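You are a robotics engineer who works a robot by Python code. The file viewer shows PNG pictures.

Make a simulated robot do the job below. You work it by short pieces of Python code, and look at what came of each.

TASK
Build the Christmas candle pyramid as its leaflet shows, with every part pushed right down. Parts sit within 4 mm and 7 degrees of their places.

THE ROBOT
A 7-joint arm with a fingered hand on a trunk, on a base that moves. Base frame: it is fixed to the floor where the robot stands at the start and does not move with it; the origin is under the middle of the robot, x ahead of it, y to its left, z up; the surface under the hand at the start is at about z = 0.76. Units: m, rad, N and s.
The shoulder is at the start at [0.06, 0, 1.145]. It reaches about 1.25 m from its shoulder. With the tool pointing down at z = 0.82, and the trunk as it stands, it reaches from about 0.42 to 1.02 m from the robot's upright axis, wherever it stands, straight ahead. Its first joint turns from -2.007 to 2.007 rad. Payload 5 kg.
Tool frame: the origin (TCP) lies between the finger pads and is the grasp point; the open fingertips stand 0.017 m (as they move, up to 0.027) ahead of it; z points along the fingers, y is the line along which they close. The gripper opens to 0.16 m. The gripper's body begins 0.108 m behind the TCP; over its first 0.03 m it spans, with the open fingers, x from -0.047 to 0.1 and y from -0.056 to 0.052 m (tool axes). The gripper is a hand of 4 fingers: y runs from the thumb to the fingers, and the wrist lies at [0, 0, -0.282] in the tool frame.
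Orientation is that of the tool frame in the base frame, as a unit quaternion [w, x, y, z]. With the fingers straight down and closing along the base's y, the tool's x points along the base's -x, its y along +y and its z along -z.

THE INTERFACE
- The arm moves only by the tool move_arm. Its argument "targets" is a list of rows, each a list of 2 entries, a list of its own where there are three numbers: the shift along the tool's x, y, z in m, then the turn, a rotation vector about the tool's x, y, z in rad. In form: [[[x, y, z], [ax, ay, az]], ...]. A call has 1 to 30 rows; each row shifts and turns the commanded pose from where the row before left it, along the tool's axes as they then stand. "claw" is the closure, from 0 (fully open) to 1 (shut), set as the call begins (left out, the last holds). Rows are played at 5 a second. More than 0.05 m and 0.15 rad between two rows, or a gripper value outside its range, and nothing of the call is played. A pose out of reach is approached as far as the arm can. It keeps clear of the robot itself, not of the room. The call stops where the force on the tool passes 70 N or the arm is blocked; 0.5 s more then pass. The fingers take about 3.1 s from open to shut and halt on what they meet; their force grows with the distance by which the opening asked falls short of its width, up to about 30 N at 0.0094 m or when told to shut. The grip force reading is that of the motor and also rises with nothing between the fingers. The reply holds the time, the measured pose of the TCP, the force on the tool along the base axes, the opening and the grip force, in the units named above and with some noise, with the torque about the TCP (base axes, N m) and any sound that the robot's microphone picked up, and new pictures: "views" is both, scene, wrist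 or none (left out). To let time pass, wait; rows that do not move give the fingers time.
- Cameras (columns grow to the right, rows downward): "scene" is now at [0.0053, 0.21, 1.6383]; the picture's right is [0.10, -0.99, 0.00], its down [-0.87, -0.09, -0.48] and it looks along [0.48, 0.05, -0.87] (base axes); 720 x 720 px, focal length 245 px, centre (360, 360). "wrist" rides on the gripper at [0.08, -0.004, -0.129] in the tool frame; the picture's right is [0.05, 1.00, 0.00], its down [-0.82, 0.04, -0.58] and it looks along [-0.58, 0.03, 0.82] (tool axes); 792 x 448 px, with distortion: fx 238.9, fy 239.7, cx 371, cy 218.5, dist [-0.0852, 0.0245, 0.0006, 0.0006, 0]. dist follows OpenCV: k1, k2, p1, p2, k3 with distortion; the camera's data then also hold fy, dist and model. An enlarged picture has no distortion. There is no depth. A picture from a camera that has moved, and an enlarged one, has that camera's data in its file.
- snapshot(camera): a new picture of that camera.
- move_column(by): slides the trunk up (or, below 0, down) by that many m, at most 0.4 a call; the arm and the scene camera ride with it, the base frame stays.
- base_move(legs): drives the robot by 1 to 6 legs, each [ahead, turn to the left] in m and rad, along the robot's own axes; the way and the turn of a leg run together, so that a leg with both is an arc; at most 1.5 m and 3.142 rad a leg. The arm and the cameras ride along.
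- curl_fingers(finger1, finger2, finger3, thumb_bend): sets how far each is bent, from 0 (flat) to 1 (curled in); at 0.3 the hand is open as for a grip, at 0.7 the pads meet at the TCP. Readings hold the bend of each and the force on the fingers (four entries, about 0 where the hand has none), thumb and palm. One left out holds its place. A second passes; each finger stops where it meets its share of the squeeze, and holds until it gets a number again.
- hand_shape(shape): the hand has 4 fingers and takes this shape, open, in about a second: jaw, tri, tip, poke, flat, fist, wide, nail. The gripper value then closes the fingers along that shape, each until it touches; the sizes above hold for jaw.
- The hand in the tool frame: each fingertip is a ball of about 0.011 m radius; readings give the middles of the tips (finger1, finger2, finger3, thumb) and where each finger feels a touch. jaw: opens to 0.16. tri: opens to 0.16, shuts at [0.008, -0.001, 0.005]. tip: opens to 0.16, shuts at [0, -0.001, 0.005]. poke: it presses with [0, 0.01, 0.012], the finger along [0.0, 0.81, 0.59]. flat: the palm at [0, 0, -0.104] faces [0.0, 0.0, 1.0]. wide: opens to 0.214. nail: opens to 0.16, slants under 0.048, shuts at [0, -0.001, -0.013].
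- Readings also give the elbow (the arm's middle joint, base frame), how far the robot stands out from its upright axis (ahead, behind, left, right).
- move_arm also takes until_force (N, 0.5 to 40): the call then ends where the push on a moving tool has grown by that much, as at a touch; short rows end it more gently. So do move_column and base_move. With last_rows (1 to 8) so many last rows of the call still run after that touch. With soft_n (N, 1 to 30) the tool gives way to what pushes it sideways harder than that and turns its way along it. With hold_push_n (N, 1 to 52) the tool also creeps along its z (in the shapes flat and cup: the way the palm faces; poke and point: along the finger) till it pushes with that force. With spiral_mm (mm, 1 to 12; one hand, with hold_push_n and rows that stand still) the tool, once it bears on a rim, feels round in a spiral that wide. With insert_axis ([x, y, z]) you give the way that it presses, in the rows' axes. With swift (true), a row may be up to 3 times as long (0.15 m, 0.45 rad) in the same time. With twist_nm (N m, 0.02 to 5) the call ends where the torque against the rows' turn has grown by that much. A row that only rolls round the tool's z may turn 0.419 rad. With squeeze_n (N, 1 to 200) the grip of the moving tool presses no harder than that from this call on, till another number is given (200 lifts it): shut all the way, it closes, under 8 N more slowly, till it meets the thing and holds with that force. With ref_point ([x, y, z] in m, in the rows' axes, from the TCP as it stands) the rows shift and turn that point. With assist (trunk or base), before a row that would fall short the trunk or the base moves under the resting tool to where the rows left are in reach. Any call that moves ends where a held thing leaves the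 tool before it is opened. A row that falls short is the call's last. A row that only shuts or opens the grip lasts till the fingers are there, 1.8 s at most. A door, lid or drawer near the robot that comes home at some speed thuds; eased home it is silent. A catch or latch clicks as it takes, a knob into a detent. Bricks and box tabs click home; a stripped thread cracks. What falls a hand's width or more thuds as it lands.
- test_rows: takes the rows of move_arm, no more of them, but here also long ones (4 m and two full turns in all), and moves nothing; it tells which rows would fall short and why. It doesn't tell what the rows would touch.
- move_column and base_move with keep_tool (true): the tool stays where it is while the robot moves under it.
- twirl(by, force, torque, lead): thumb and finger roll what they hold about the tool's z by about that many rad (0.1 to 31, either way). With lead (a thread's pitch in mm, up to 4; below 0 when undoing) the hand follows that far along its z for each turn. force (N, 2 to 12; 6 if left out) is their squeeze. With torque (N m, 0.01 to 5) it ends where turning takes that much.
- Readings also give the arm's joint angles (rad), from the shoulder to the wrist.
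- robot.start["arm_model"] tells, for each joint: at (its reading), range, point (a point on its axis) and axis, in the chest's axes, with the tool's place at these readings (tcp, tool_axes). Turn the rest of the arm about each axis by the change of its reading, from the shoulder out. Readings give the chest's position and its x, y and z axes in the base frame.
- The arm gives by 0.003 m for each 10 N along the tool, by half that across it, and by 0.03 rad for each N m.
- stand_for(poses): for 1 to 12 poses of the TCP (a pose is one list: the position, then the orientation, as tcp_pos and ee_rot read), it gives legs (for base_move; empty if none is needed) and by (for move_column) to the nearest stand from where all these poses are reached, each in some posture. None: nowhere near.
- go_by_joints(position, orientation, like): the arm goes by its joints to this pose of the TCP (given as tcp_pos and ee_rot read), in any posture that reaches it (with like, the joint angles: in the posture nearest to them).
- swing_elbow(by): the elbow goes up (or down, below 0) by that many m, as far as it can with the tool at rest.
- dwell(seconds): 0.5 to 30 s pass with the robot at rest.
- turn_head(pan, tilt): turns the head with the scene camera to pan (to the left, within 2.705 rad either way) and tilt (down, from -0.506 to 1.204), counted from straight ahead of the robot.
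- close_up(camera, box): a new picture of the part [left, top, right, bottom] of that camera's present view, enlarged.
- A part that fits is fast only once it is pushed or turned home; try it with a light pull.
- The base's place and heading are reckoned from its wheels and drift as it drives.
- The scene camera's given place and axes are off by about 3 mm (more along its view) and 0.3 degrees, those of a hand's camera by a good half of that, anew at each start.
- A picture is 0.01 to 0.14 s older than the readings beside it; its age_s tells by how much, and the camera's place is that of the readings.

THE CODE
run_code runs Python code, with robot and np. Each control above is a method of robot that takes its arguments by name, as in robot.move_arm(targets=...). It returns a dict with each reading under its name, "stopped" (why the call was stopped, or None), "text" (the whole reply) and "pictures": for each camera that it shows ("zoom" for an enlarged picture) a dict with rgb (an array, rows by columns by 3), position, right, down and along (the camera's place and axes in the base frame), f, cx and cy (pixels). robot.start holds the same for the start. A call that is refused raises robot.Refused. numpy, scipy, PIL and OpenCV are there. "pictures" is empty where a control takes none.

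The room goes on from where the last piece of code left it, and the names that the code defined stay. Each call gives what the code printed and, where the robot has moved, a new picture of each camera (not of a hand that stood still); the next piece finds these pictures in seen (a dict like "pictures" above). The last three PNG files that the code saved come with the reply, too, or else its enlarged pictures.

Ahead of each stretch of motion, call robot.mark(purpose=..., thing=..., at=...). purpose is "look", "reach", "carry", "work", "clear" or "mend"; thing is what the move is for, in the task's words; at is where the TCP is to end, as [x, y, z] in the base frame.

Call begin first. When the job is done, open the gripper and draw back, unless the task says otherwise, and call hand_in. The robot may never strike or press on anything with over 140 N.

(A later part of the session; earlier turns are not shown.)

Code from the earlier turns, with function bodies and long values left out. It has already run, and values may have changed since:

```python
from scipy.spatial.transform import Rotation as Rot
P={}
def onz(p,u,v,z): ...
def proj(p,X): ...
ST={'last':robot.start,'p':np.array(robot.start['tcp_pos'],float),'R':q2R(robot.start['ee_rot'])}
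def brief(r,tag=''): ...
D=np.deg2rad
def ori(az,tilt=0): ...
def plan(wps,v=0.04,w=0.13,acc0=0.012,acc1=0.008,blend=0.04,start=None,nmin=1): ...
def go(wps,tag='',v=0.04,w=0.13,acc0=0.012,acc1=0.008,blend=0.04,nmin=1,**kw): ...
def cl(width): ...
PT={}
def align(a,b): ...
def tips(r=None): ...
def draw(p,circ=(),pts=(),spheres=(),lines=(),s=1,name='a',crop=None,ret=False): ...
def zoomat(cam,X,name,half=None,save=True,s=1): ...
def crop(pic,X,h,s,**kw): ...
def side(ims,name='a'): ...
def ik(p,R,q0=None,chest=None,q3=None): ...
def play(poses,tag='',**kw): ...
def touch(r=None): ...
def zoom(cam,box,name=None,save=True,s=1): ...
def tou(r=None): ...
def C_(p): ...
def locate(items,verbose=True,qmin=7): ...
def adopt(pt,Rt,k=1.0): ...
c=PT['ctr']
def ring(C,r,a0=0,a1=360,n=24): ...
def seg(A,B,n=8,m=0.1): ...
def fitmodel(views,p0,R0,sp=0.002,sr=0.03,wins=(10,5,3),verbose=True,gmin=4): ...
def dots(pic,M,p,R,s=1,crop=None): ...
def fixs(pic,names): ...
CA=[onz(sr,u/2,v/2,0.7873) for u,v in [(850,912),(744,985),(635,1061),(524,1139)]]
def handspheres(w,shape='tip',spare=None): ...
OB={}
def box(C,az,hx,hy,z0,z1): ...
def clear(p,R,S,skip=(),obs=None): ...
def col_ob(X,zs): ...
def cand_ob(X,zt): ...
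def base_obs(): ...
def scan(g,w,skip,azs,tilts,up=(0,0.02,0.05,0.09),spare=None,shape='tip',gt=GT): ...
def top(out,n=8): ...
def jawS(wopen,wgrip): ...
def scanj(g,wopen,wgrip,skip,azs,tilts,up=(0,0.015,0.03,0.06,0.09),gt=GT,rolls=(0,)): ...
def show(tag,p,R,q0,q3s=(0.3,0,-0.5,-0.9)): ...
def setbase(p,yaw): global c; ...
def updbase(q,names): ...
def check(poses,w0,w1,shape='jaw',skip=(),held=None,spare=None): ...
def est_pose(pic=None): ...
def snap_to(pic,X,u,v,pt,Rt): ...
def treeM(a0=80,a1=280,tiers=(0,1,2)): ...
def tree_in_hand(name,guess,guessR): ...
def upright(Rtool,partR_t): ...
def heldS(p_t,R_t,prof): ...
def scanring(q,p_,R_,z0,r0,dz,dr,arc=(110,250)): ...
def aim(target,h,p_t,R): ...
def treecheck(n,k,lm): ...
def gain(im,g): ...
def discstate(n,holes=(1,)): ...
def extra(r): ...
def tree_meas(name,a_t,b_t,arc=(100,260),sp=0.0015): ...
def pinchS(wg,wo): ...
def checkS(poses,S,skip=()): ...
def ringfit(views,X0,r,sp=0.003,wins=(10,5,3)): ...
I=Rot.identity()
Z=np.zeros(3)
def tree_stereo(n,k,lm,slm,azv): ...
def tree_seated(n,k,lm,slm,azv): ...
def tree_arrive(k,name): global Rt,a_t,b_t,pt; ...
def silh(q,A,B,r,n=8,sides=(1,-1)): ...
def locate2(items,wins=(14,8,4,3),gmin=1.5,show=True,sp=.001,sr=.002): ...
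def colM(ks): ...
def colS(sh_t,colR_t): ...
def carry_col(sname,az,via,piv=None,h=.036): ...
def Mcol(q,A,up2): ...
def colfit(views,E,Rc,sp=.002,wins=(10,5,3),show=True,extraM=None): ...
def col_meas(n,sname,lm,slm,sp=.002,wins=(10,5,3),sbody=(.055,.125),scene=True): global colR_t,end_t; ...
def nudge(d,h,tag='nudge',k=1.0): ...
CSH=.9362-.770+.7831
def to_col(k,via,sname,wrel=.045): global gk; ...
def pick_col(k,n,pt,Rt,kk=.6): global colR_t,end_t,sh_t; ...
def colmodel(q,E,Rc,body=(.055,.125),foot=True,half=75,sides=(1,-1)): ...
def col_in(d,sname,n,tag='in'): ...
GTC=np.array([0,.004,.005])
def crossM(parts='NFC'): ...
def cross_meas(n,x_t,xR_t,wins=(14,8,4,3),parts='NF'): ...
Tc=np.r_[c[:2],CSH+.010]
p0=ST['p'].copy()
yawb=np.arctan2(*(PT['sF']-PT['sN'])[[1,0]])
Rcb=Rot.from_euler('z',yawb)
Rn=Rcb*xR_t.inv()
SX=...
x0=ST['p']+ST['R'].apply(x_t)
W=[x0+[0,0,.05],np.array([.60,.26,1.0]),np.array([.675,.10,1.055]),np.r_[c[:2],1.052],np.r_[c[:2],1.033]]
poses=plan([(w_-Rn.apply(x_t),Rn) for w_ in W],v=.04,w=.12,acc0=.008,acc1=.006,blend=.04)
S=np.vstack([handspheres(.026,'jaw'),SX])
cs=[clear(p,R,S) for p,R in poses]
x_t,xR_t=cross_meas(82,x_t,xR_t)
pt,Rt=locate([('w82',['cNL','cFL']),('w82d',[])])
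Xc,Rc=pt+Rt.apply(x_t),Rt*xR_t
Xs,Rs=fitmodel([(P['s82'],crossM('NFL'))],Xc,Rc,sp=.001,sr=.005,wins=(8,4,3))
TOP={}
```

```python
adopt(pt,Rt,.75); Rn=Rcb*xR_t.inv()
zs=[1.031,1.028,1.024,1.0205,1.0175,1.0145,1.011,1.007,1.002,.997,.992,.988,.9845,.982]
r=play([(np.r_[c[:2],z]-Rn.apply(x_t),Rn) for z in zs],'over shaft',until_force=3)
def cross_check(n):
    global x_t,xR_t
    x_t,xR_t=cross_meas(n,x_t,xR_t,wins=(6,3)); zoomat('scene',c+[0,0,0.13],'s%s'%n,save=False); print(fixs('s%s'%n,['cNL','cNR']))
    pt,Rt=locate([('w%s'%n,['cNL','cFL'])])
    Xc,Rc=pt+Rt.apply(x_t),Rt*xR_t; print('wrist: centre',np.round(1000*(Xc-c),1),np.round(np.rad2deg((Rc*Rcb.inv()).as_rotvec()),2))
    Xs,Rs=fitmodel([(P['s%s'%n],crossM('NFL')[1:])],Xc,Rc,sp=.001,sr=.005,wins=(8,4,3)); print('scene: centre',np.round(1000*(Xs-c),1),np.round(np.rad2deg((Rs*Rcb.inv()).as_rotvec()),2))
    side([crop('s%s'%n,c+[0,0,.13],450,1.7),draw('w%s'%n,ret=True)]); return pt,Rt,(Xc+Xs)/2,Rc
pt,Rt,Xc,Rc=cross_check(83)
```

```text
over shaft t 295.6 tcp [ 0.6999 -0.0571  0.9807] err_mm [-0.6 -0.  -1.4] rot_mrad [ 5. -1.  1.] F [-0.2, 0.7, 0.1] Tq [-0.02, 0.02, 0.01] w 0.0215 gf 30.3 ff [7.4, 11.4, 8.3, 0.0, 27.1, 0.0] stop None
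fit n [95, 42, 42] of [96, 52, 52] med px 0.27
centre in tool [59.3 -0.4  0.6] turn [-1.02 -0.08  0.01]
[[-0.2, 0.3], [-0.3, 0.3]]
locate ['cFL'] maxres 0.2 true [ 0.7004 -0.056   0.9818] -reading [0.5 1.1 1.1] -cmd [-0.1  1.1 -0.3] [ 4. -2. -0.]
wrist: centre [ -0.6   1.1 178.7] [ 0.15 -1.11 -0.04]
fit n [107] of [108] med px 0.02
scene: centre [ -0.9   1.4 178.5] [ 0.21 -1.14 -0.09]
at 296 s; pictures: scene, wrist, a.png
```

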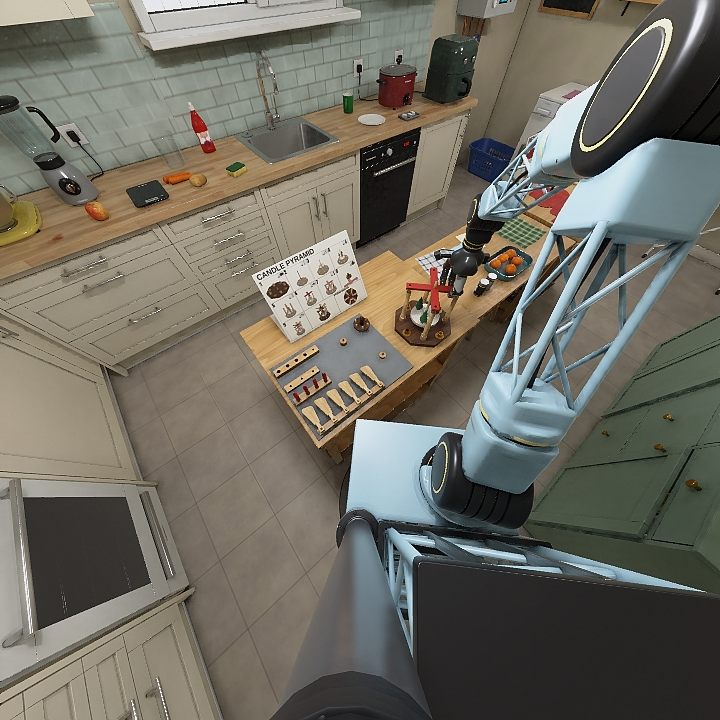

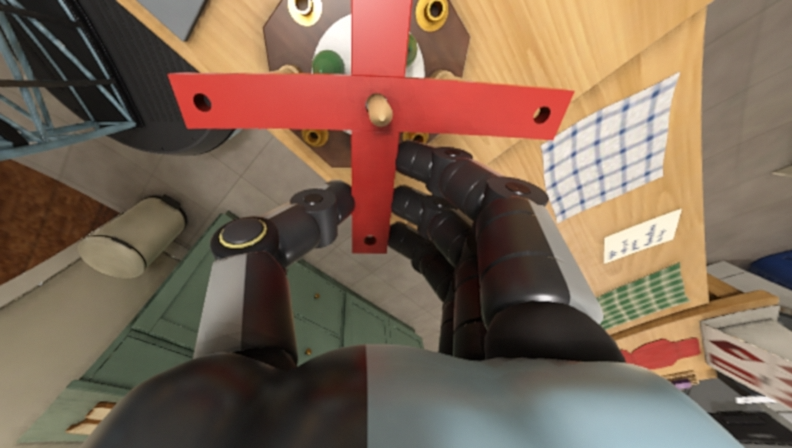

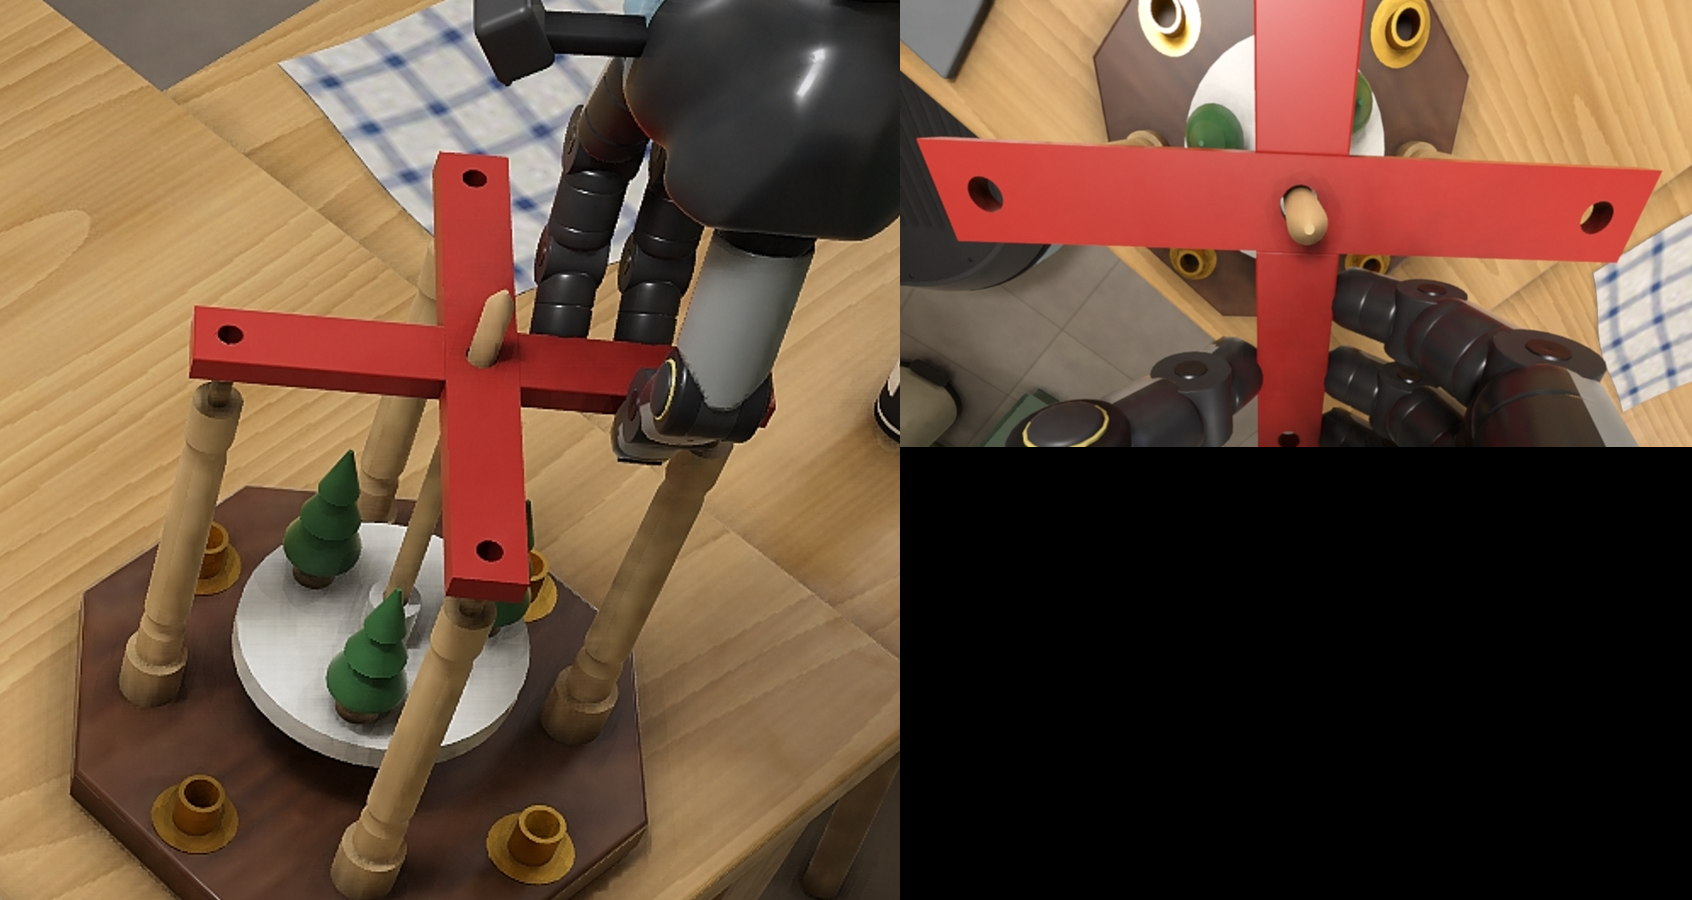

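```python
adopt(pt,Rt,.8); Rn=Rcb*xR_t.inv()
zs=[.9812,.980,.978,.976,.974,.972,.970,.9675,.965,.9625,.9605,.959,.9578,.9566,.9555]
r=play([(np.r_[c[:2],z]-Rn.apply(x_t),Rn) for z in zs],'onto pins',until_force=4); print(touch(),extra(r))
pt,Rt,Xc,Rc=cross_check(84)
```

```text
onto pins t 299.0 tcp [ 0.7022 -0.0592  0.959 ] err_mm [ 1.2 -2.1  0. ] rot_mrad [ 2. -3.  0.] F [0.1, -0.9, 0.3] Tq [-0.02, 0.0, -0.01] w 0.0215 gf 30.5 ff [7.6, 11.8, 8.4, 0.0, 27.7, 0.0] stop stopped in row 14: the force on the tool changed by as much as was asked; the commanded pose now lies on the row's line, as far along as the tool got
 [[0.0296, 0.0122, 0.0055], [0.0002, 0.0132, 0.0061], [-0.0301, 0.0127, 0.0059], [-0.0007, -0.0132, 0.0032]] []
fit n [89, 37, 40] of [96, 52, 52] med px 0.36
centre in tool [59.3 -0.5  0.7] turn [ 0.08 -0.2   0.02]
[[-0.1, 0.4], [-0.2, 0.3]]
locate [] maxres None true [ 0.7022 -0.0586  0.9595] -reading [0.  0.6 0.5] -cmd [ 1.2 -1.5  0.5] [ 0. -2. -0.]
wrist: centre [  1.2  -1.6 156.1] [-0.19 -0.05 -0.04]
fit n [107] of [108] med px 0.23
scene: centre [  0.6  -0.5 156. ] [-0.05  0.05 -0.11]
at 299 s; pictures: scene, wrist, a.png
```

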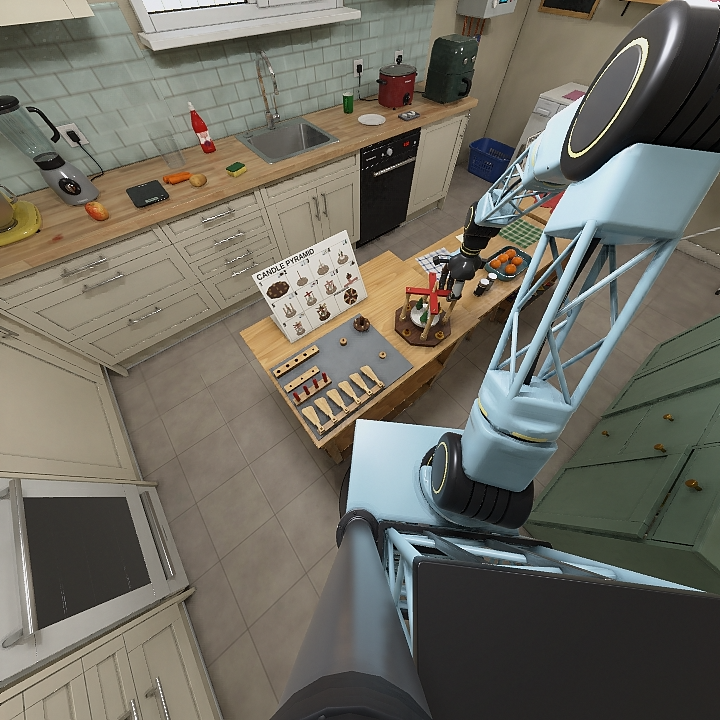

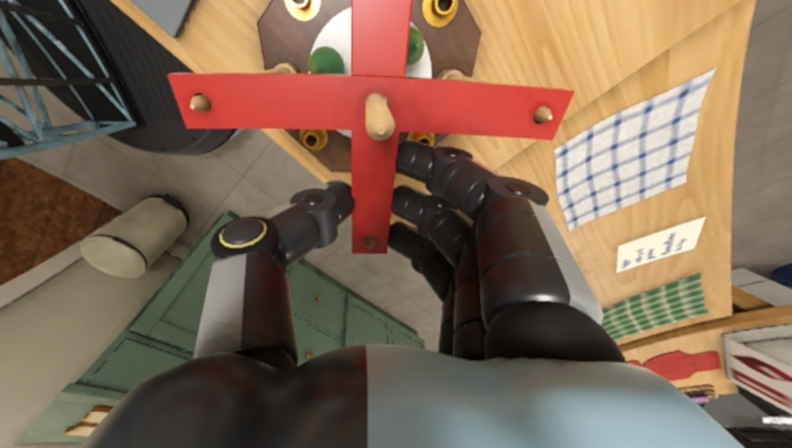

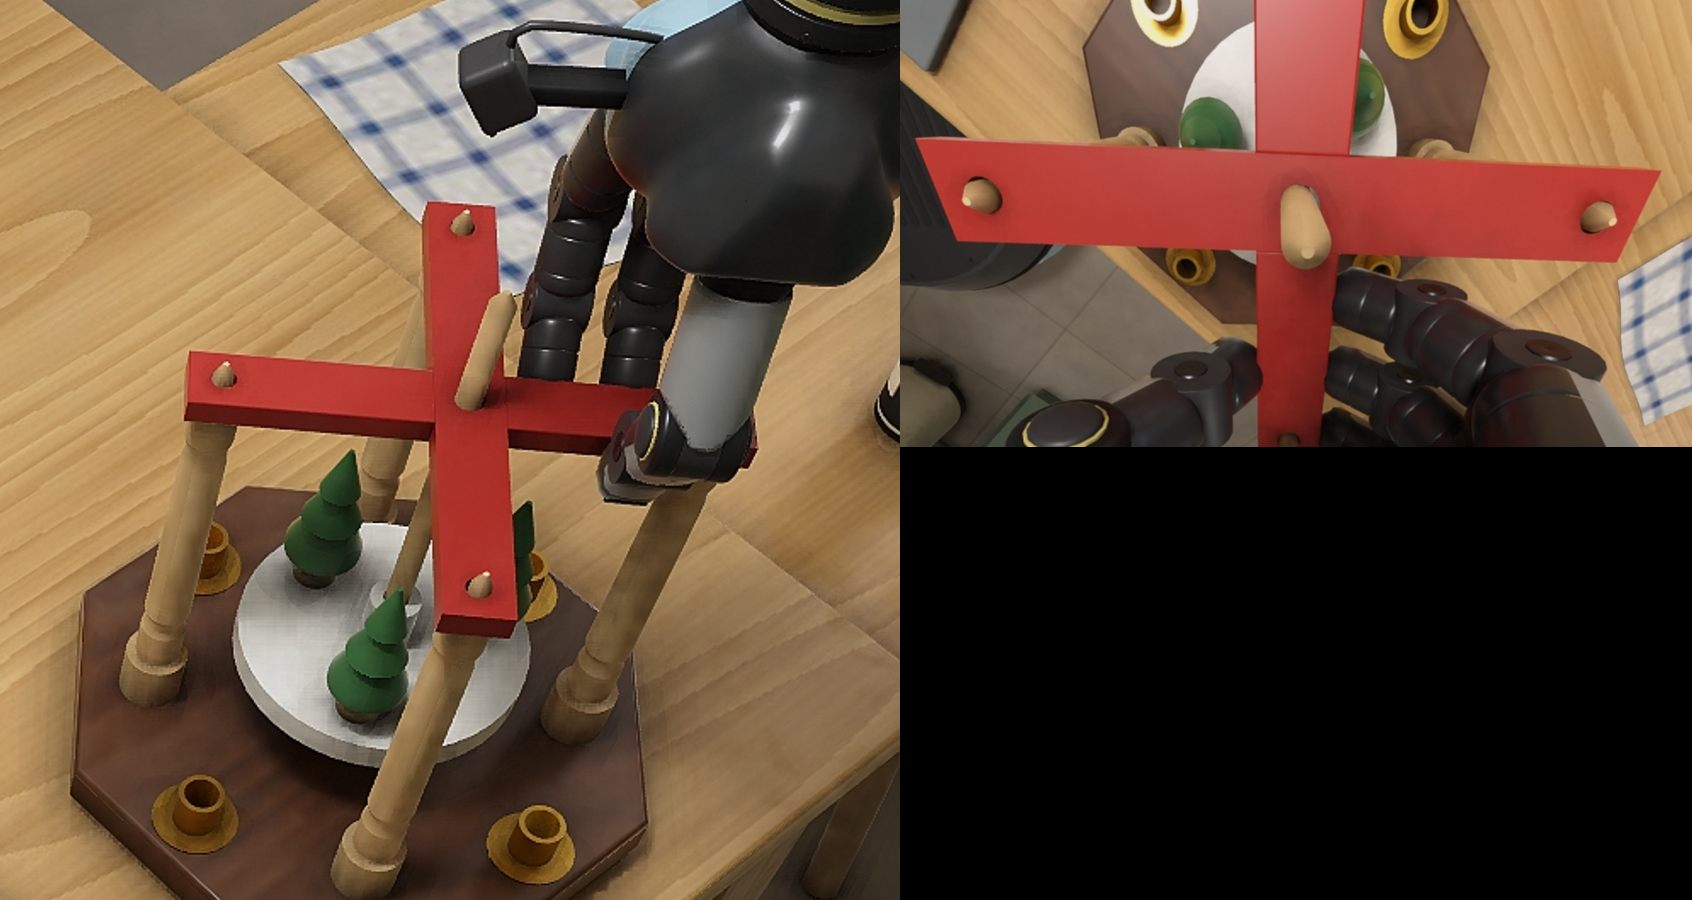

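```python
OB['pcross']=[box(c,-.45,.103,.013,CSH,CSH+.01),box(c,-.45,.013,.103,CSH,CSH+.01)]
print(CA,OB['cand0'],OB['racks'],OB['blade0'])
SG=np.vstack([handspheres(.036,'jaw'),pinchS(.014,.036)])
def scanS(g,S,azs,tilts,skip=(),up=(0,.015,.03),gt=GTC):
    return {(a,t):min((clear(np.array(g)-ori(a,t).apply(gt)+[0,0,h],ori(a,t),S,skip) for h in up),key=lambda v:v[0]) for a in azs for t in tilts}
for k,a0 in(('cNL',135),('cFL',45),('cFR',-45),('cNR',225)):
    azs=range(a0-60,a0+61,15); out=scanS(np.r_[PT[k][:2],.853],SG,azs,(10,18,25,32))
    print(k,list(azs))
    for t in(10,18,25,32): print('  ',t,[f"{out[a,t][0]*1000:.0f}{out[a,t][1][:6]}" for a in azs])
```

```text
[array([0.3742, 0.3756, 0.7873]), array([0.3462, 0.4043, 0.7873]), array([0.318 , 0.4329, 0.7873]), array([0.2898, 0.4613, 0.7873])] [('c', array([0.3742, 0.3756]), 0.007, 0.7834, 0.8583999999999999), ('c', array([0.3742, 0.3756]), 0.002, 0.8533999999999999, 0.8634)] [('b', array([0.4495, 0.5058]), np.float64(0.7766715171374766), 0.016, 0.1, 0.7664, 0.79), ('b', array([0.3763, 0.4688]), np.float64(0.7766715171374766), 0.014, 0.072, 0.7664, 0.781), ('b', array([0.3321, 0.4186]), np.float64(0.7766715171374766), 0.015, 0.077, 0.7664, 0.7873), ('c', array([0.5164, 0.1663]), 0.016, 0.7664, 0.792)] [('b', array([0.2033, 0.3688]), np.float64(0.7766715171374766), 0.024, 0.009, 0.7664, np.float64(0.7992795934538034)), ('b', array([0.2497, 0.4144]), np.float64(0.7766715171374766), 0.045, 0.02, 0.7664, np.float64(0.8042795934538034))]
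cNL [75, 90, 105, 120, 135, 150, 165, 180, 195]
   10 ['-8pcross', '-3pcross', '-6pcross', '-6pcross', '-3pcross', '-5pcross', '-14pcolsN', '-17pcross', '-18pcross']
   18 ['-5pcross', '-3pcross', '-4pcross', '-2pcross', '3pcross', '4pcross', '-11pcross', '-20pcolsN', '-19pcross']
   25 ['-5pcross', '-4pcross', '-2pcross', '2pcross', '9pcross', '11pcross', '-4pcross', '-19pcolsN', '-20pcross']
   32 ['-6pcross', '-3pcross', '-0pcross', '6pcross', '13pcolsL', '15pcolsN', '2pcolsN', '-15pcolsN', '-22pcolsN']
cFL [-15, 0, 15, 30, 45, 60, 75, 90, 105]
   10 ['-9ptree1', '-7ptree1', '-6pcross', '-6pcross', '-3pcross', '-5pcross', '-14pcolsL', '-17pcross', '-18pcross']
   18 ['-6ptree1', '-5ptree1', '-4pcross', '-2pcross', '3pcross', '4pcross', '-11pcross', '-20pcolsL', '-19pcross']
   25 ['-5pcross', '-3pcross', '-2pcross', '2pcross', '9pcross', '11pcross', '-4pcross', '-19pcolsL', '-20pcross']
   32 ['-6pcross', '-3pcross', '-2ptree1', '6pcross', '13pcolsF', '15pcolsL', '2pcolsL', '-15pcolsL', '-22pcolsL']
cFR [-105, -90, -75, -60, -45, -30, -15, 0, 15]
   10 ['-8pcross', '-3pcross', '-6pcross', '-6pcross', '-3pcross', '-5pcross', '-14pcolsF', '-17pcross', '-18pcross']
   18 ['-5pcross', '-3pcross', '-4pcross', '-2pcross', '3pcross', '4pcross', '-11pcross', '-20pcolsF', '-19pcross']
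   25 ['-5pcross', '-3pcross', '-2pcross', '2pcross', '9pcross', '11pcross', '-4pcross', '-20pcolsF', '-20pcross']
   32 ['-6pcross', '-3pcross', '-0pcross', '6pcross', '13pcolsR', '15pcolsF', '2pcolsF', '-15pcolsF', '-22pcolsF']
cNR [165, 180, 195, 210, 225, 240, 255, 270, 285]
   10 ['-8pcross', '-3pcross', '-6pcross', '-6pcross', '-3pcross', '-5pcross', '-14pcolsR', '-17pcross', '-18pcross']
   18 ['-5pcross', '-3pcross', '-4pcross', '-2pcross', '3pcross', '4pcross', '-11pcross', '-20pcolsR', '-19pcross']
   25 ['-5pcross', '-3pcross', '-2pcross', '2pcross', '9pcross', '11pcross', '-4pcross', '-20pcolsR', '-20pcross']
   32 ['-6pcross', '-3pcross', '-0pcross', '6pcross', '13pcolsN', '15pcolsR', '2pcolsR', '-15pcolsR', '-22pcolsR']
at 299 s; pictures: none, as the robot has not moved
```

```python
azs=range(-15,166,15)
print(list(azs))
for name,k,skip in(('right end first',0,['cand0']),('left end first',3,['cand3']),('left 2',2,['cand3','cand2']),('left1',1,['cand3','cand2','cand1']),('last0',0,['cand%d'%j for j in range(4)])):
    out=scanS(np.r_[CA[k][:2],.840],SG,azs,(34,),skip=skip,up=(0,.015,.03,.05))
    print(name,[f"{out[a,34][0]*1000:.0f}{out[a,34][1][:5]}" for a in azs])
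for k,a0 in(('cNL',135),('cFL',45),('cFR',-45),('cNR',225)):
    azs2=range(a0-4,a0+17,4); out=scanS(np.r_[PT[k][:2],.853],SG,azs2,(30,34,38)); print(k,top(out,6))
    R_=ori(a0+8,34); q0=np.array(ST['last']['joint angles']); q0[6]={'cNL':-.8,'cFL':.7,'cFR':2,'cNR':-2.2}[k]
    for q3 in(-.3,.3): q,e=ik(np.r_[PT[k][:2],.857],R_,q0,q3=q3); print('   ',np.round(q,2),round(e,4))
for a in(0,30,60,90,120,150):
    q0=np.array(ST['last']['joint angles']); q0[6]=D(135-a); q0[0]=-.7
    q,e=ik(np.r_[CA[3][:2],.845],ori(a,34),q0,q3=.3); print(a,np.round(q,2),round(e,4))
```

```text
[-15, 0, 15, 30, 45, 60, 75, 90, 105, 120, 135, 150, 165]
right end first ['6blade', '6cand1', '-0cand1', '-8cand1', '-15cand1', '-17cand1', '-13cand1', '-4cand1', '6cand1', '15cand1', '11cand1', '2cand1', '-8cand1']
left end first ['-8cand2', '-17cand2', '-11cand2', '-14cand2', '-7cand2', '-2cand2', '-8cand2', '-12cand2', '-7cand2', '1cand2', '10cand2', '19blade', '14cand2']
left 2 ['-8cand1', '-17cand1', '-11cand1', '-14cand1', '-7cand1', '-2cand1', '-8cand1', '-11cand1', '-7cand1', '2cand1', '11cand1', '19blade', '14cand1']
left1 ['-8cand0', '-16cand0', '-11cand0', '-14cand0', '-7cand0', '-2cand0', '-8cand0', '-12cand0', '-7cand0', '2cand0', '11cand0', '19blade', '13cand0']
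last0 ['6blade', '12blade', '17blade', '22blade', '24blade', '20blade', '19blade', '19blade', '19blade', '19blade', '19blade', '19blade', '19blade']
cNL (147, 38):18pcolsN (143, 38):17pcolsL (147, 34):17pcolsL (151, 38):16pcolsN (139, 38):16pcolsL (143, 34):15pcolsL
    [-0.62  0.64 -0.3   2.28  1.38 -0.34 -1.94] 0.0
    [-0.09  0.64  0.3   2.28  1.37 -0.66 -2.08] 0.0
cFL (57, 38):18pcolsL (53, 38):17pcolsF (57, 34):17pcolsF (61, 38):16pcolsL (49, 38):16pcolsF (53, 34):15pcolsF
    [-0.41  1.06 -0.3   1.24 -0.13  1.32  0.9 ] 0.0
    [-0.07  1.06  0.3   1.24 -0.61  1.43  1.2 ] 0.0
cFR (-33, 38):18pcolsF (-37, 38):17pcolsR (-33, 34):17pcolsR (-29, 38):16pcolsF (-41, 38):16pcolsR (-37, 34):15pcolsR
    [ 0.04  1.11 -0.3   1.14  0.48  1.51  1.79] 0.0
    [0.35 1.11 0.3  1.14 0.01 1.44 2.08] 0.0
cNR (237, 38):18pcolsR (233, 38):17pcolsN (237, 34):17pcolsN (241, 38):16pcolsR (229, 38):16pcolsN (233, 34):15pcolsN
    [ 0.13  0.67 -0.3   2.19  1.47  0.75 -4.19] 0.0
    [ 0.64  0.67  0.3   2.19  1.2   0.42 -4.05] 0.0
0 [-0.63  0.77  0.3   1.96  0.33  0.84  2.19] 0.0
30 [-0.75  0.83  0.3   1.83  0.05  1.05  2.02] 0.0
60 [-0.87  0.85  0.3   1.77 -0.19  1.15  1.79] 0.0
90 [-0.99  0.84  0.3   1.8  -0.43  1.16  1.56] 0.0
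120 [-1.09  0.79  0.3   1.93 -0.7   1.07  1.37] 0.0
150 [-1.15  0.72  0.3   2.1  -1.03  0.92  1.24] 0.0
at 299 s; pictures: none, as the robot has not moved
```

```python
TC=35; Rcd=ori(124,TC); ZG=.840
gc=np.r_[CA[0][:2],ZG]-Rcd.apply(GTC)
p0=ST['p'].copy(); R0_=ST['R']
rel=[(p0+[0,0,z],R0_) for z in(0,0,.0005,.002)]
wps=[(p0+[0,0,.045],R0_),(np.array([.655,-.05,1.06]),ori(92,4)),(np.array([.47,.20,1.03]),ori(112,22)),(gc+[0.01,-.02,.09],ori(123,TC-1)),(gc+[0,0,.06],Rcd),(gc+[0,0,.035],Rcd)]
poses=plan(wps,v=.048,w=.145,start=rel[-1],acc0=.008,blend=.04)
cs=[clear(p,R,handspheres(.044 if i<3 else .036,'jaw')) for i,(p,R) in enumerate(poses)]; print([(round(a*1000),b) for a,b in cs],len(poses))
assert min(a for a,b in cs)>.003
robot.mark(purpose='clear',thing='cross',at=(p0+[0,0,.05]).tolist())
play(rel,'release',claw=cl(.044))
robot.mark(purpose='reach',thing='candle',at=gc.tolist())
play(poses,'to candle0',claw=cl(.037),squeeze_n=20)
zoom('wrist',[240,40,500,247],'w85',s=1.4); zoom('wrist',[300,125,432,200],'w85b',s=1.4); zoomat('scene',c+[0,0,0.1],'s85',s=1.2)
```

```text
[(7, 'pcross'), (10, 'pcross'), (22, 'shaft'), (12, 'shaft'), (20, 'shaft'), (43, 'shaft'), (63, 'shaft'), (72, 'pcolsN'), (92, 'pcross'), (124, 'pcross'), (165, 'pcross'), (184, 'blade5'), (156, 'cand0'), (111, 'cand0'), (71, 'cand0'), (43, 'cand0'), (30, 'cand0'), (20, 'cand0'), (16, 'cand0'), (13, 'cand0')] 20
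release t 301.1 tcp [ 0.7014 -0.0585  0.9607] err_mm [ 0.4 -1.4 -0.3] rot_mrad [-1. -3.  0.] F [-0.3, -0.3, 0.8] Tq [0.01, -0.01, 0.03] w 0.0438 gf 0.1 ff [0.0, 0.1, 0.0, 0.0, 0.1, 0.0] stop None
to candle0 t 305.8 tcp [0.3683 0.3749 0.8802] err_mm [-0.9 -0.9  1.1] rot_mrad [ 0. -0. -8.] F [0.3, 0.8, -0.2] Tq [0.0, -0.05, 0.02] w 0.037 gf 0.1 ff [0.0, 0.0, 0.0, 0.0, 0.0, 0.0] stop None
at 306 s; pictures: scene, wrist, w85.png, w85b.png, s85.png
```

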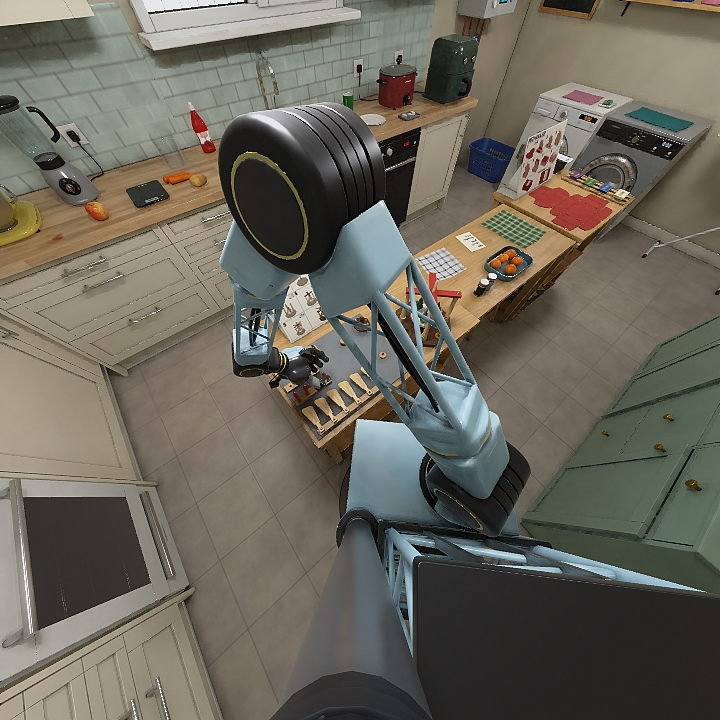

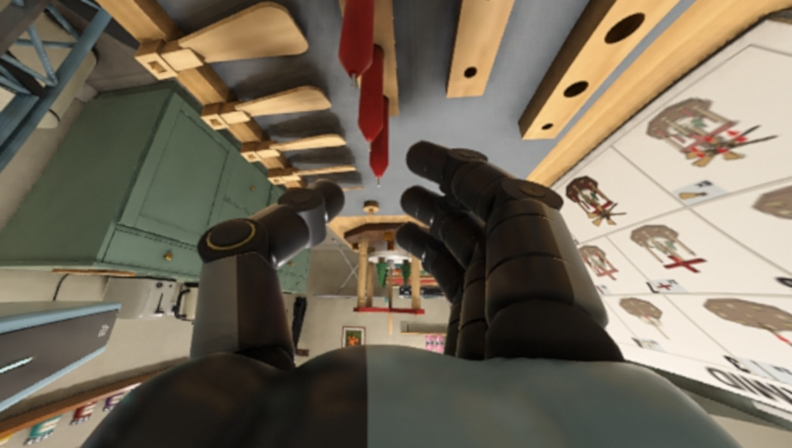

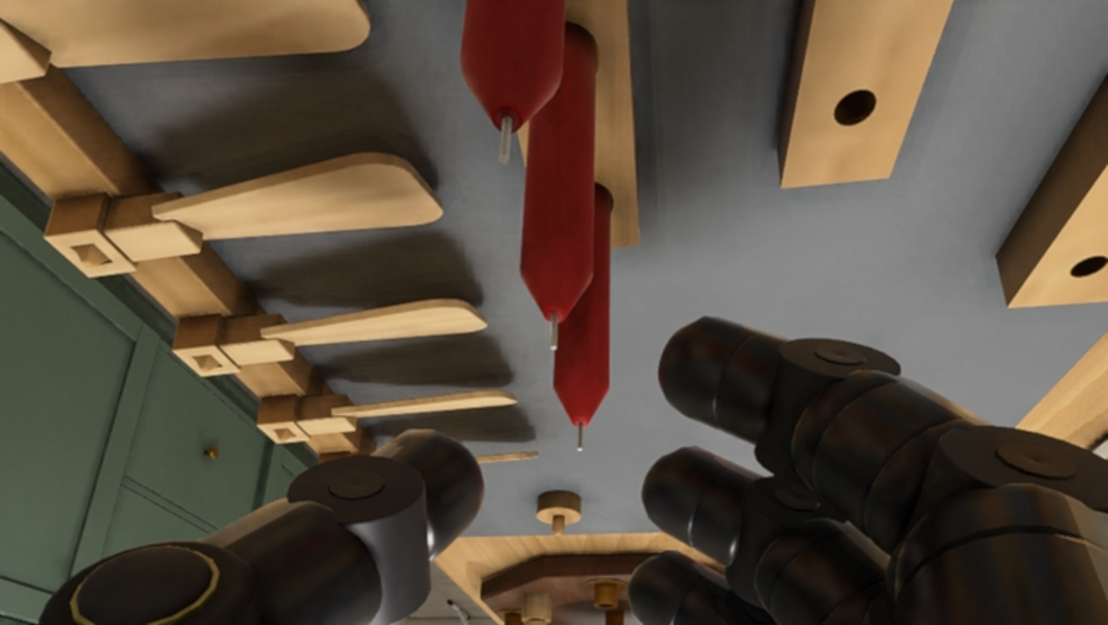

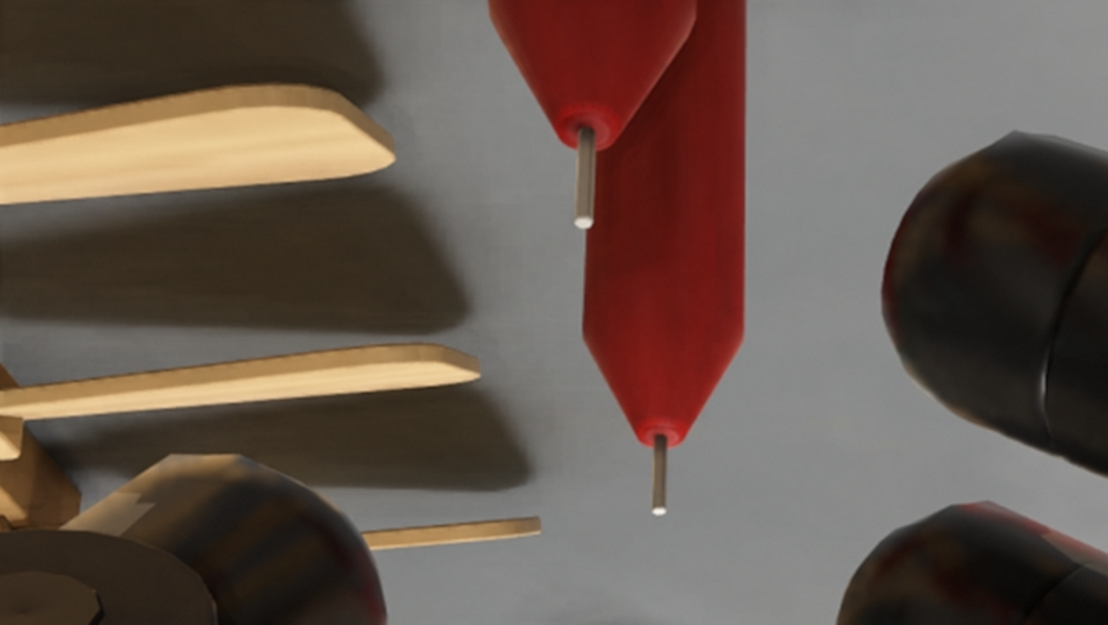

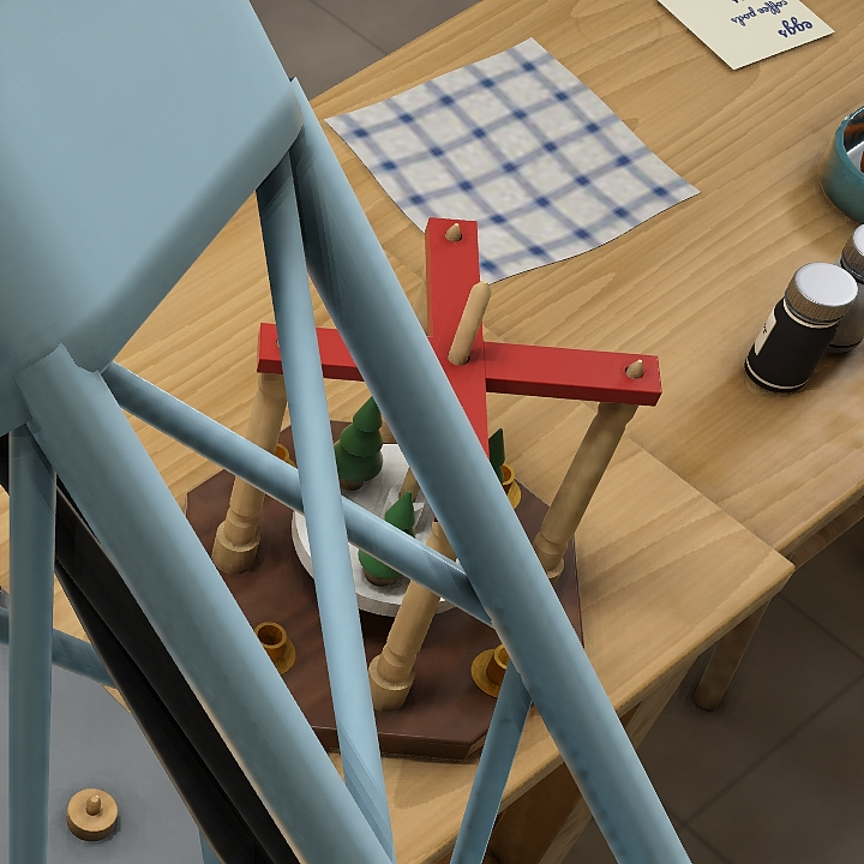

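```python
zoom('wrist',[110,0,340,130],'w85bl',save=False); zoom('wrist',[190,70,360,166],'w85bl2',save=False); zoom('wrist',[310,215,490,330],'w85p',s=1.2)
CR=.0068
def cone_sil(q,X,z0,r0,z1,r1,n=4):
    X=np.r_[X[:2],0]; a=silh(q,X+[0,0,z0],X+[0,0,z1],r0,2); b=silh(q,X+[0,0,z0],X+[0,0,z1],r1,2)
    return [seg(a[i][0][0],b[i][0][1],n,.15) for i in(0,1)]
def candM(ks):
    def fn(q):
        M=[]
        for k in ks:
            X=np.r_[CA[k][:2],0]; M+=silh(q,X+[0,0,.828],X+[0,0,.843],CR,4)+silh(q,X+[0,0,.859],X+[0,0,.8625],.0006,2)+[ring(X+[0,0,.8634],.0006,n=8)]
        return M
    return fn
pt,Rt=locate2([('w85b',candM([0,1])),('w85',candM([1,2]))],wins=(14,6,3,2))
```

```text
fit n [31, 36] of [40, 40] med px 0.26
true [0.369  0.3757 0.8784] -reading [ 0.7  0.8 -1.8] -cmd [-0.3 -0.  -0.7] [-8.  0. -8.]
at 306 s; pictures: w85p.png, a.png
```

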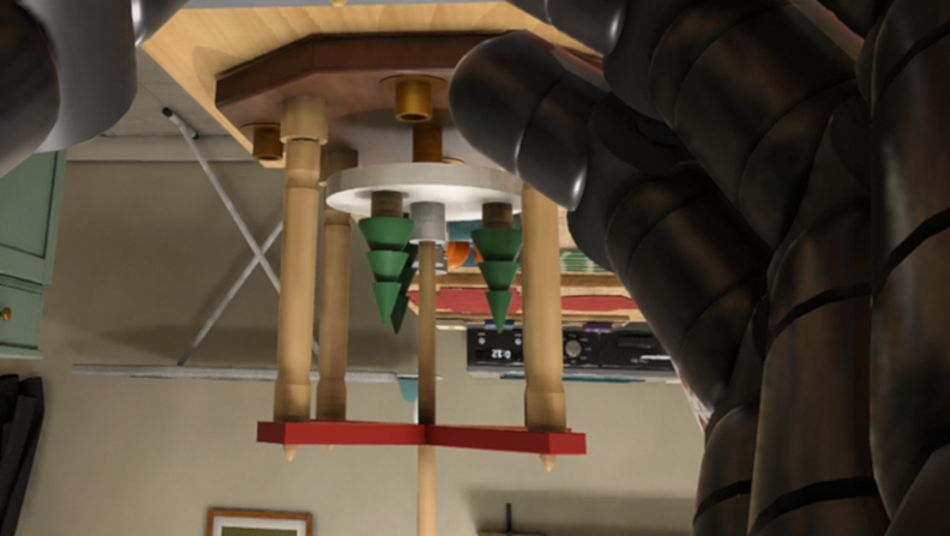

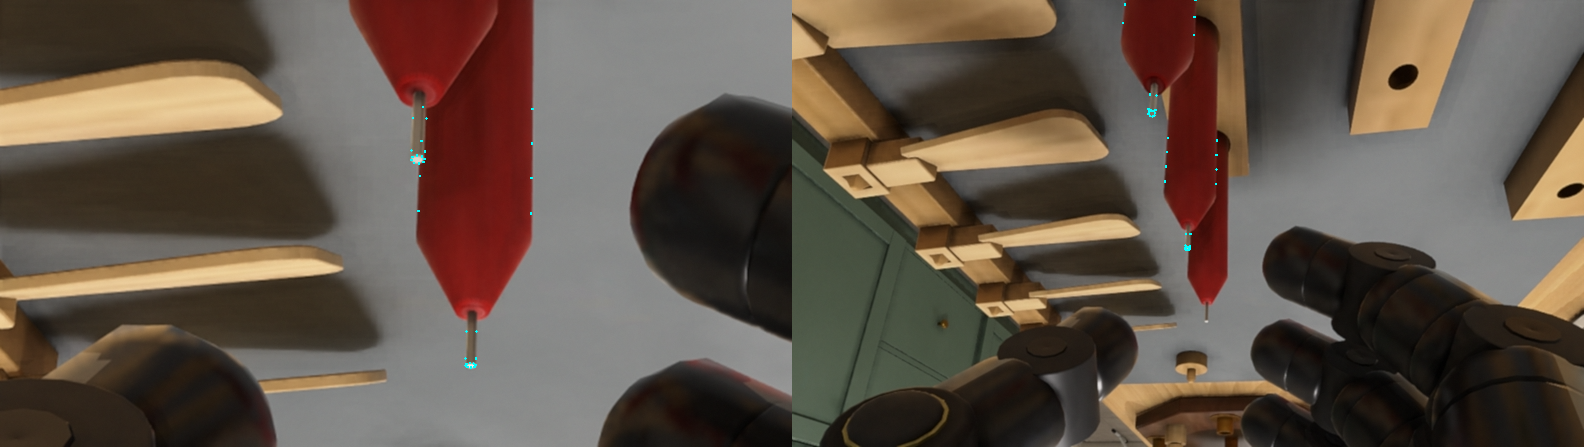

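```python
ZG=.838; gc=np.r_[CA[0][:2],ZG]-Rcd.apply(GTC)
go([(gc,Rcd)],'down',v=.013,acc0=.006,acc1=.004)
zoom('wrist',[305,150,437,225],'w86a',save=False)
brief(robot.curl_fingers(finger2=.75,thumb_bend=.75),'pinch'); print(touch(),tips())
zoom('wrist',[240,40,500,247],'w86',save=False); zoom('wrist',[305,150,437,225],'w86b',save=False); zoomat('scene',CA[0]+[0,0,.03],'s86',half=30,save=False)
side([draw('w86',ret=True),draw('w86b',ret=True),draw('s86',ret=True,s=.6)])
```

```text
down t 307.3 tcp [0.3704 0.3764 0.8406] err_mm [ 1.2  0.6 -1.5] rot_mrad [ 1. -2. -6.] F [0.3, 0.6, -0.6] Tq [0.02, -0.04, 0.02] w 0.037 gf 0.1 ff [0.0, 0.1, 0.0, 0.0, 0.0, 0.1] stop None
pinch t 308.6 tcp [0.3704 0.3763 0.8413] err_mm [ 1.2  0.5 -0.8] rot_mrad [ 1. -2. -6.] F [-0.6, -0.6, 2.0] Tq [0.01, 0.02, -0.02] w 0.0339 gf 10.6 ff [0.0, 10.2, 0.0, 0.0, 10.9, 0.0] stop None
 [-, [0.0001, 0.0144, 0.0037], -, [-0.0006, 0.0003, 0.0046]] (array([-0.0001,  0.022 ,  0.0047]), array([ 0.0002, -0.0102,  0.003 ]))
at 309 s; pictures: scene, wrist
```

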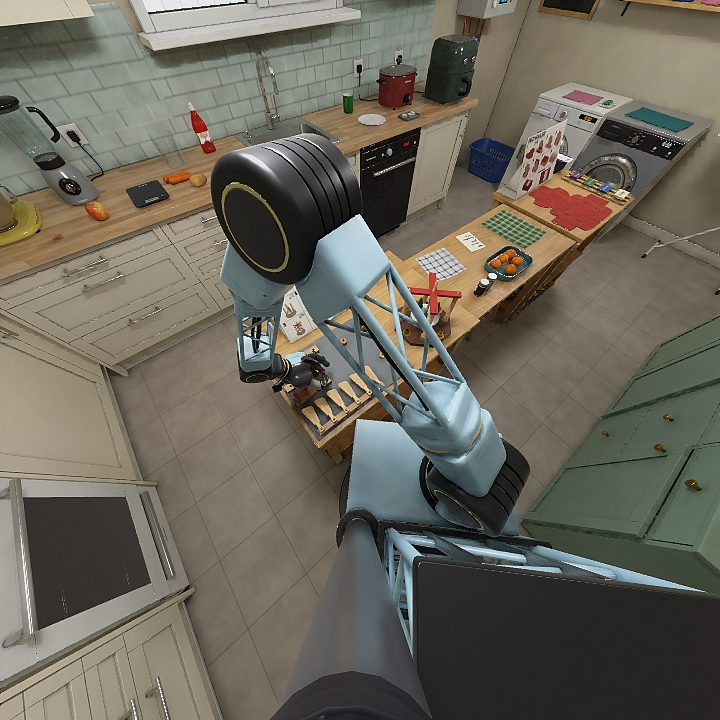

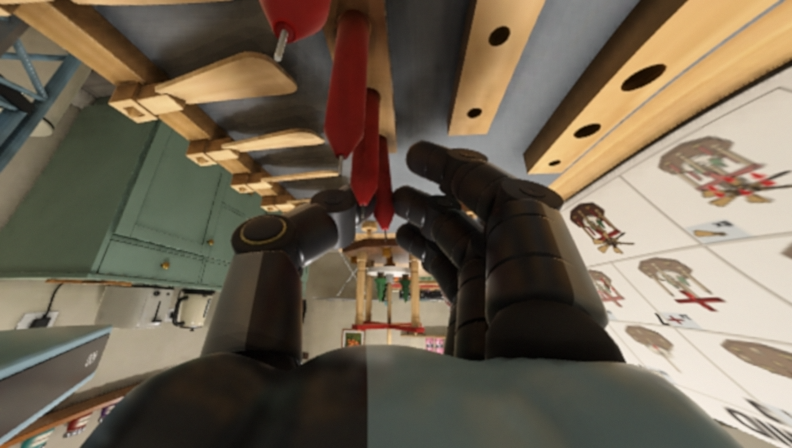

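```python
pt,Rt=locate2([('w86b',candM([1])),('w86',candM([1,2]))],wins=(14,6,3,2),show=False)
t_=tou(); topc=pt+Rt.apply((t_[1]+t_[3])/2); foot=np.r_[CA[0][:2],.78]
print('grip centre',np.round(1000*(topc-CA[0]),1))
ax=(topc-foot)/np.linalg.norm(topc-foot); print(ax,np.rad2deg(np.arccos(ax[2])))
wick=foot+ax*(.8634-.78)
side([dots('w86b',silh(P['w86b'],foot,topc,CR)+[ring(wick,.0006,n=6)],Z,I,s=1),dots('s86',silh(C_('s86'),foot,topc,CR)+[ring(wick,.0006,n=6)],Z,I,s=1)])
```

```text
fit n [17, 40] of [20, 40] med px 0.26
true [0.3713 0.3764 0.8399] -reading [ 0.9  0.1 -1.4] -cmd [ 2.1  0.6 -2.2] [-1.  0.  3.]
grip centre [ 4.7  2.7 49.3]
[0.0822 0.0479 0.9955] 5.460379778945854
at 309 s; pictures: a.png
```

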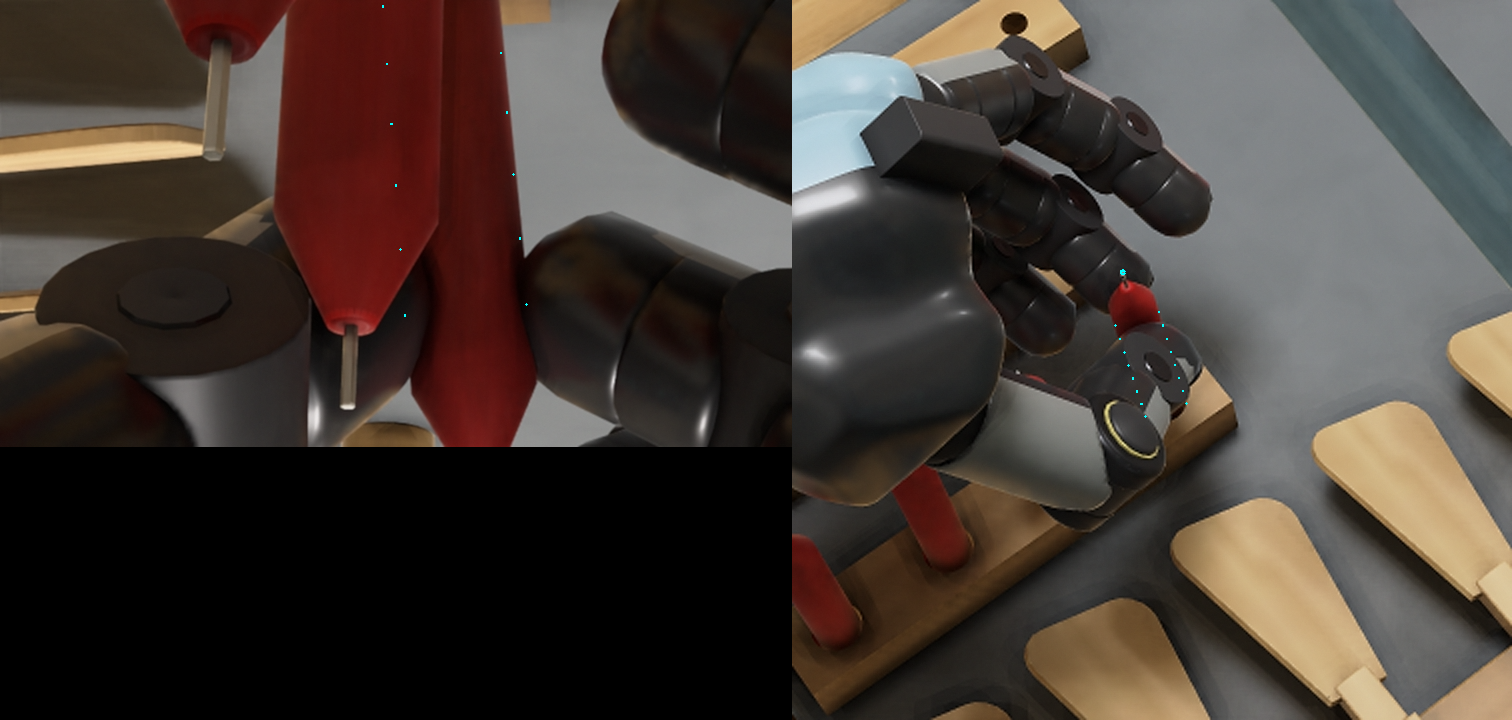

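```python
CL=.8634-.770
candR_t=Rt.inv()*align([0,0,1],ax); end_t=Rt.inv().apply(foot-ax*.01-pt); OB.pop('cand0')
def candS(): return heldS(end_t,candR_t,[(z,.007) for z in np.arange(.005,.085,.008)])
def best_az(cup,azs,tilt=35):
    S=np.vstack([handspheres(.034,'jaw'),pinchS(.014,.037)]); out={}
    for a in azs:
        R_=upright(ori(a,tilt),candR_t); out[a]=min((clear(aim(PT[cup],h,end_t,R_),R_,S) for h in(-.016,0,.012)),key=lambda v:v[0])
    print(top(out,8)); return max(out,key=lambda a:out[a][0])
def carry_cand(cup,az,via,h=.012,tilt=35):
    p0,R0_=ST['p'].copy(),ST['R']; Ru=upright(R0_,candR_t); piv=end_t+candR_t.apply([0,0,.01]); s0=p0+R0_.apply(piv)
    fr=lambda k:Rot.from_rotvec((Ru*R0_.inv()).as_rotvec()*k)*R0_
    first=[(s0+[0,0,z]-Rq.apply(piv),Rq) for z,Rq in((.0003,fr(.35)),(.001,fr(.75)),(.003,Ru),(.007,Ru),(.012,Ru),(.017,Ru),(.022,Ru))]
    Rf=upright(ori(az,tilt),candR_t); T=PT[cup]; out=(T-c)*[1,1,0]; out/=np.linalg.norm(out)
    W=[(s0+[0,0,.04],Ru)]+[(np.array(x),upright(ori(a,tilt),candR_t)) for x,a in via]+[(T+out*.075+[0,0,h+.035],Rf),(T+out*.02+[0,0,h+.014],Rf),(T+[0,0,h],Rf)]
    poses=plan([(x-R.apply(end_t),R) for x,R in W],v=.045,w=.13,start=first[-1],acc0=.01,acc1=.006,blend=.04)
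    S=np.vstack([pinchS(.014,.037),candS()]); cs=[clear(p,R,S,skip=('racks','mat') if i<8 else ()) for i,(p,R) in enumerate(first+poses)]; print([(round(a*1000),b) for a,b in cs],len(poses))
    return first,poses,min(a for a,b in cs)
az=best_az('cFL',range(40,81,3))
first,poses,m=carry_cand('cFL',az,[((.43,.34,.875),118),((.62,.27,.885),90),((.76,.20,.875),66)])
q=None
for p_,R_ in poses[::4]+poses[-1:]:
    q,e=ik(p_,R_,q); print(np.round(p_,3),np.round(q,2),round(e,4))
```

```text
55:17pcolsL 52:16ptree1 58:15pcolsL 49:15ptree1 46:13ptree1 61:13pcolsL 43:12ptree1 40:11ptree1
[(8, 'blade2'), (8, 'blade2'), (8, 'blade2'), (8, 'blade2'), (8, 'blade2'), (8, 'blade2'), (8, 'blade2'), (8, 'blade2'), (15, 'blade2'), (33, 'blade2'), (55, 'blade3'), (75, 'blade4'), (88, 'blade4'), (101, 'blade5'), (96, 'hub'), (68, 'hub'), (50, 'hub'), (53, 'hub'), (74, 'pcross'), (57, 'leaflet'), (47, 'leaflet'), (39, 'leaflet'), (46, 'leaflet'), (44, 'base'), (27, 'base'), (17, 'base'), (12, 'base'), (10, 'base')] 21
[0.365 0.373 0.869] [-0.99  0.66  0.25  2.15 -0.92  0.94  1.42] 0.0
[0.434 0.335 0.942] [-0.83  0.54  0.25  2.11 -0.83  1.01  1.25] 0.0
[0.593 0.279 0.953] [-0.53  0.68  0.25  1.78 -0.72  1.2   1.19] 0.0
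[0.747 0.206 0.943] [-0.32  0.93  0.25  1.29 -0.62  1.46  1.2 ] 0.0
[0.797 0.107 0.903] [-0.17  1.05  0.25  1.16 -0.62  1.5   1.21] 0.0
[0.767 0.077 0.881] [-0.13  1.    0.25  1.31 -0.64  1.4   1.25] 0.0
[0.767 0.077 0.881] [-0.13  1.    0.25  1.31 -0.64  1.4   1.25] 0.0
at 309 s; pictures: none, as the robot has not moved
```

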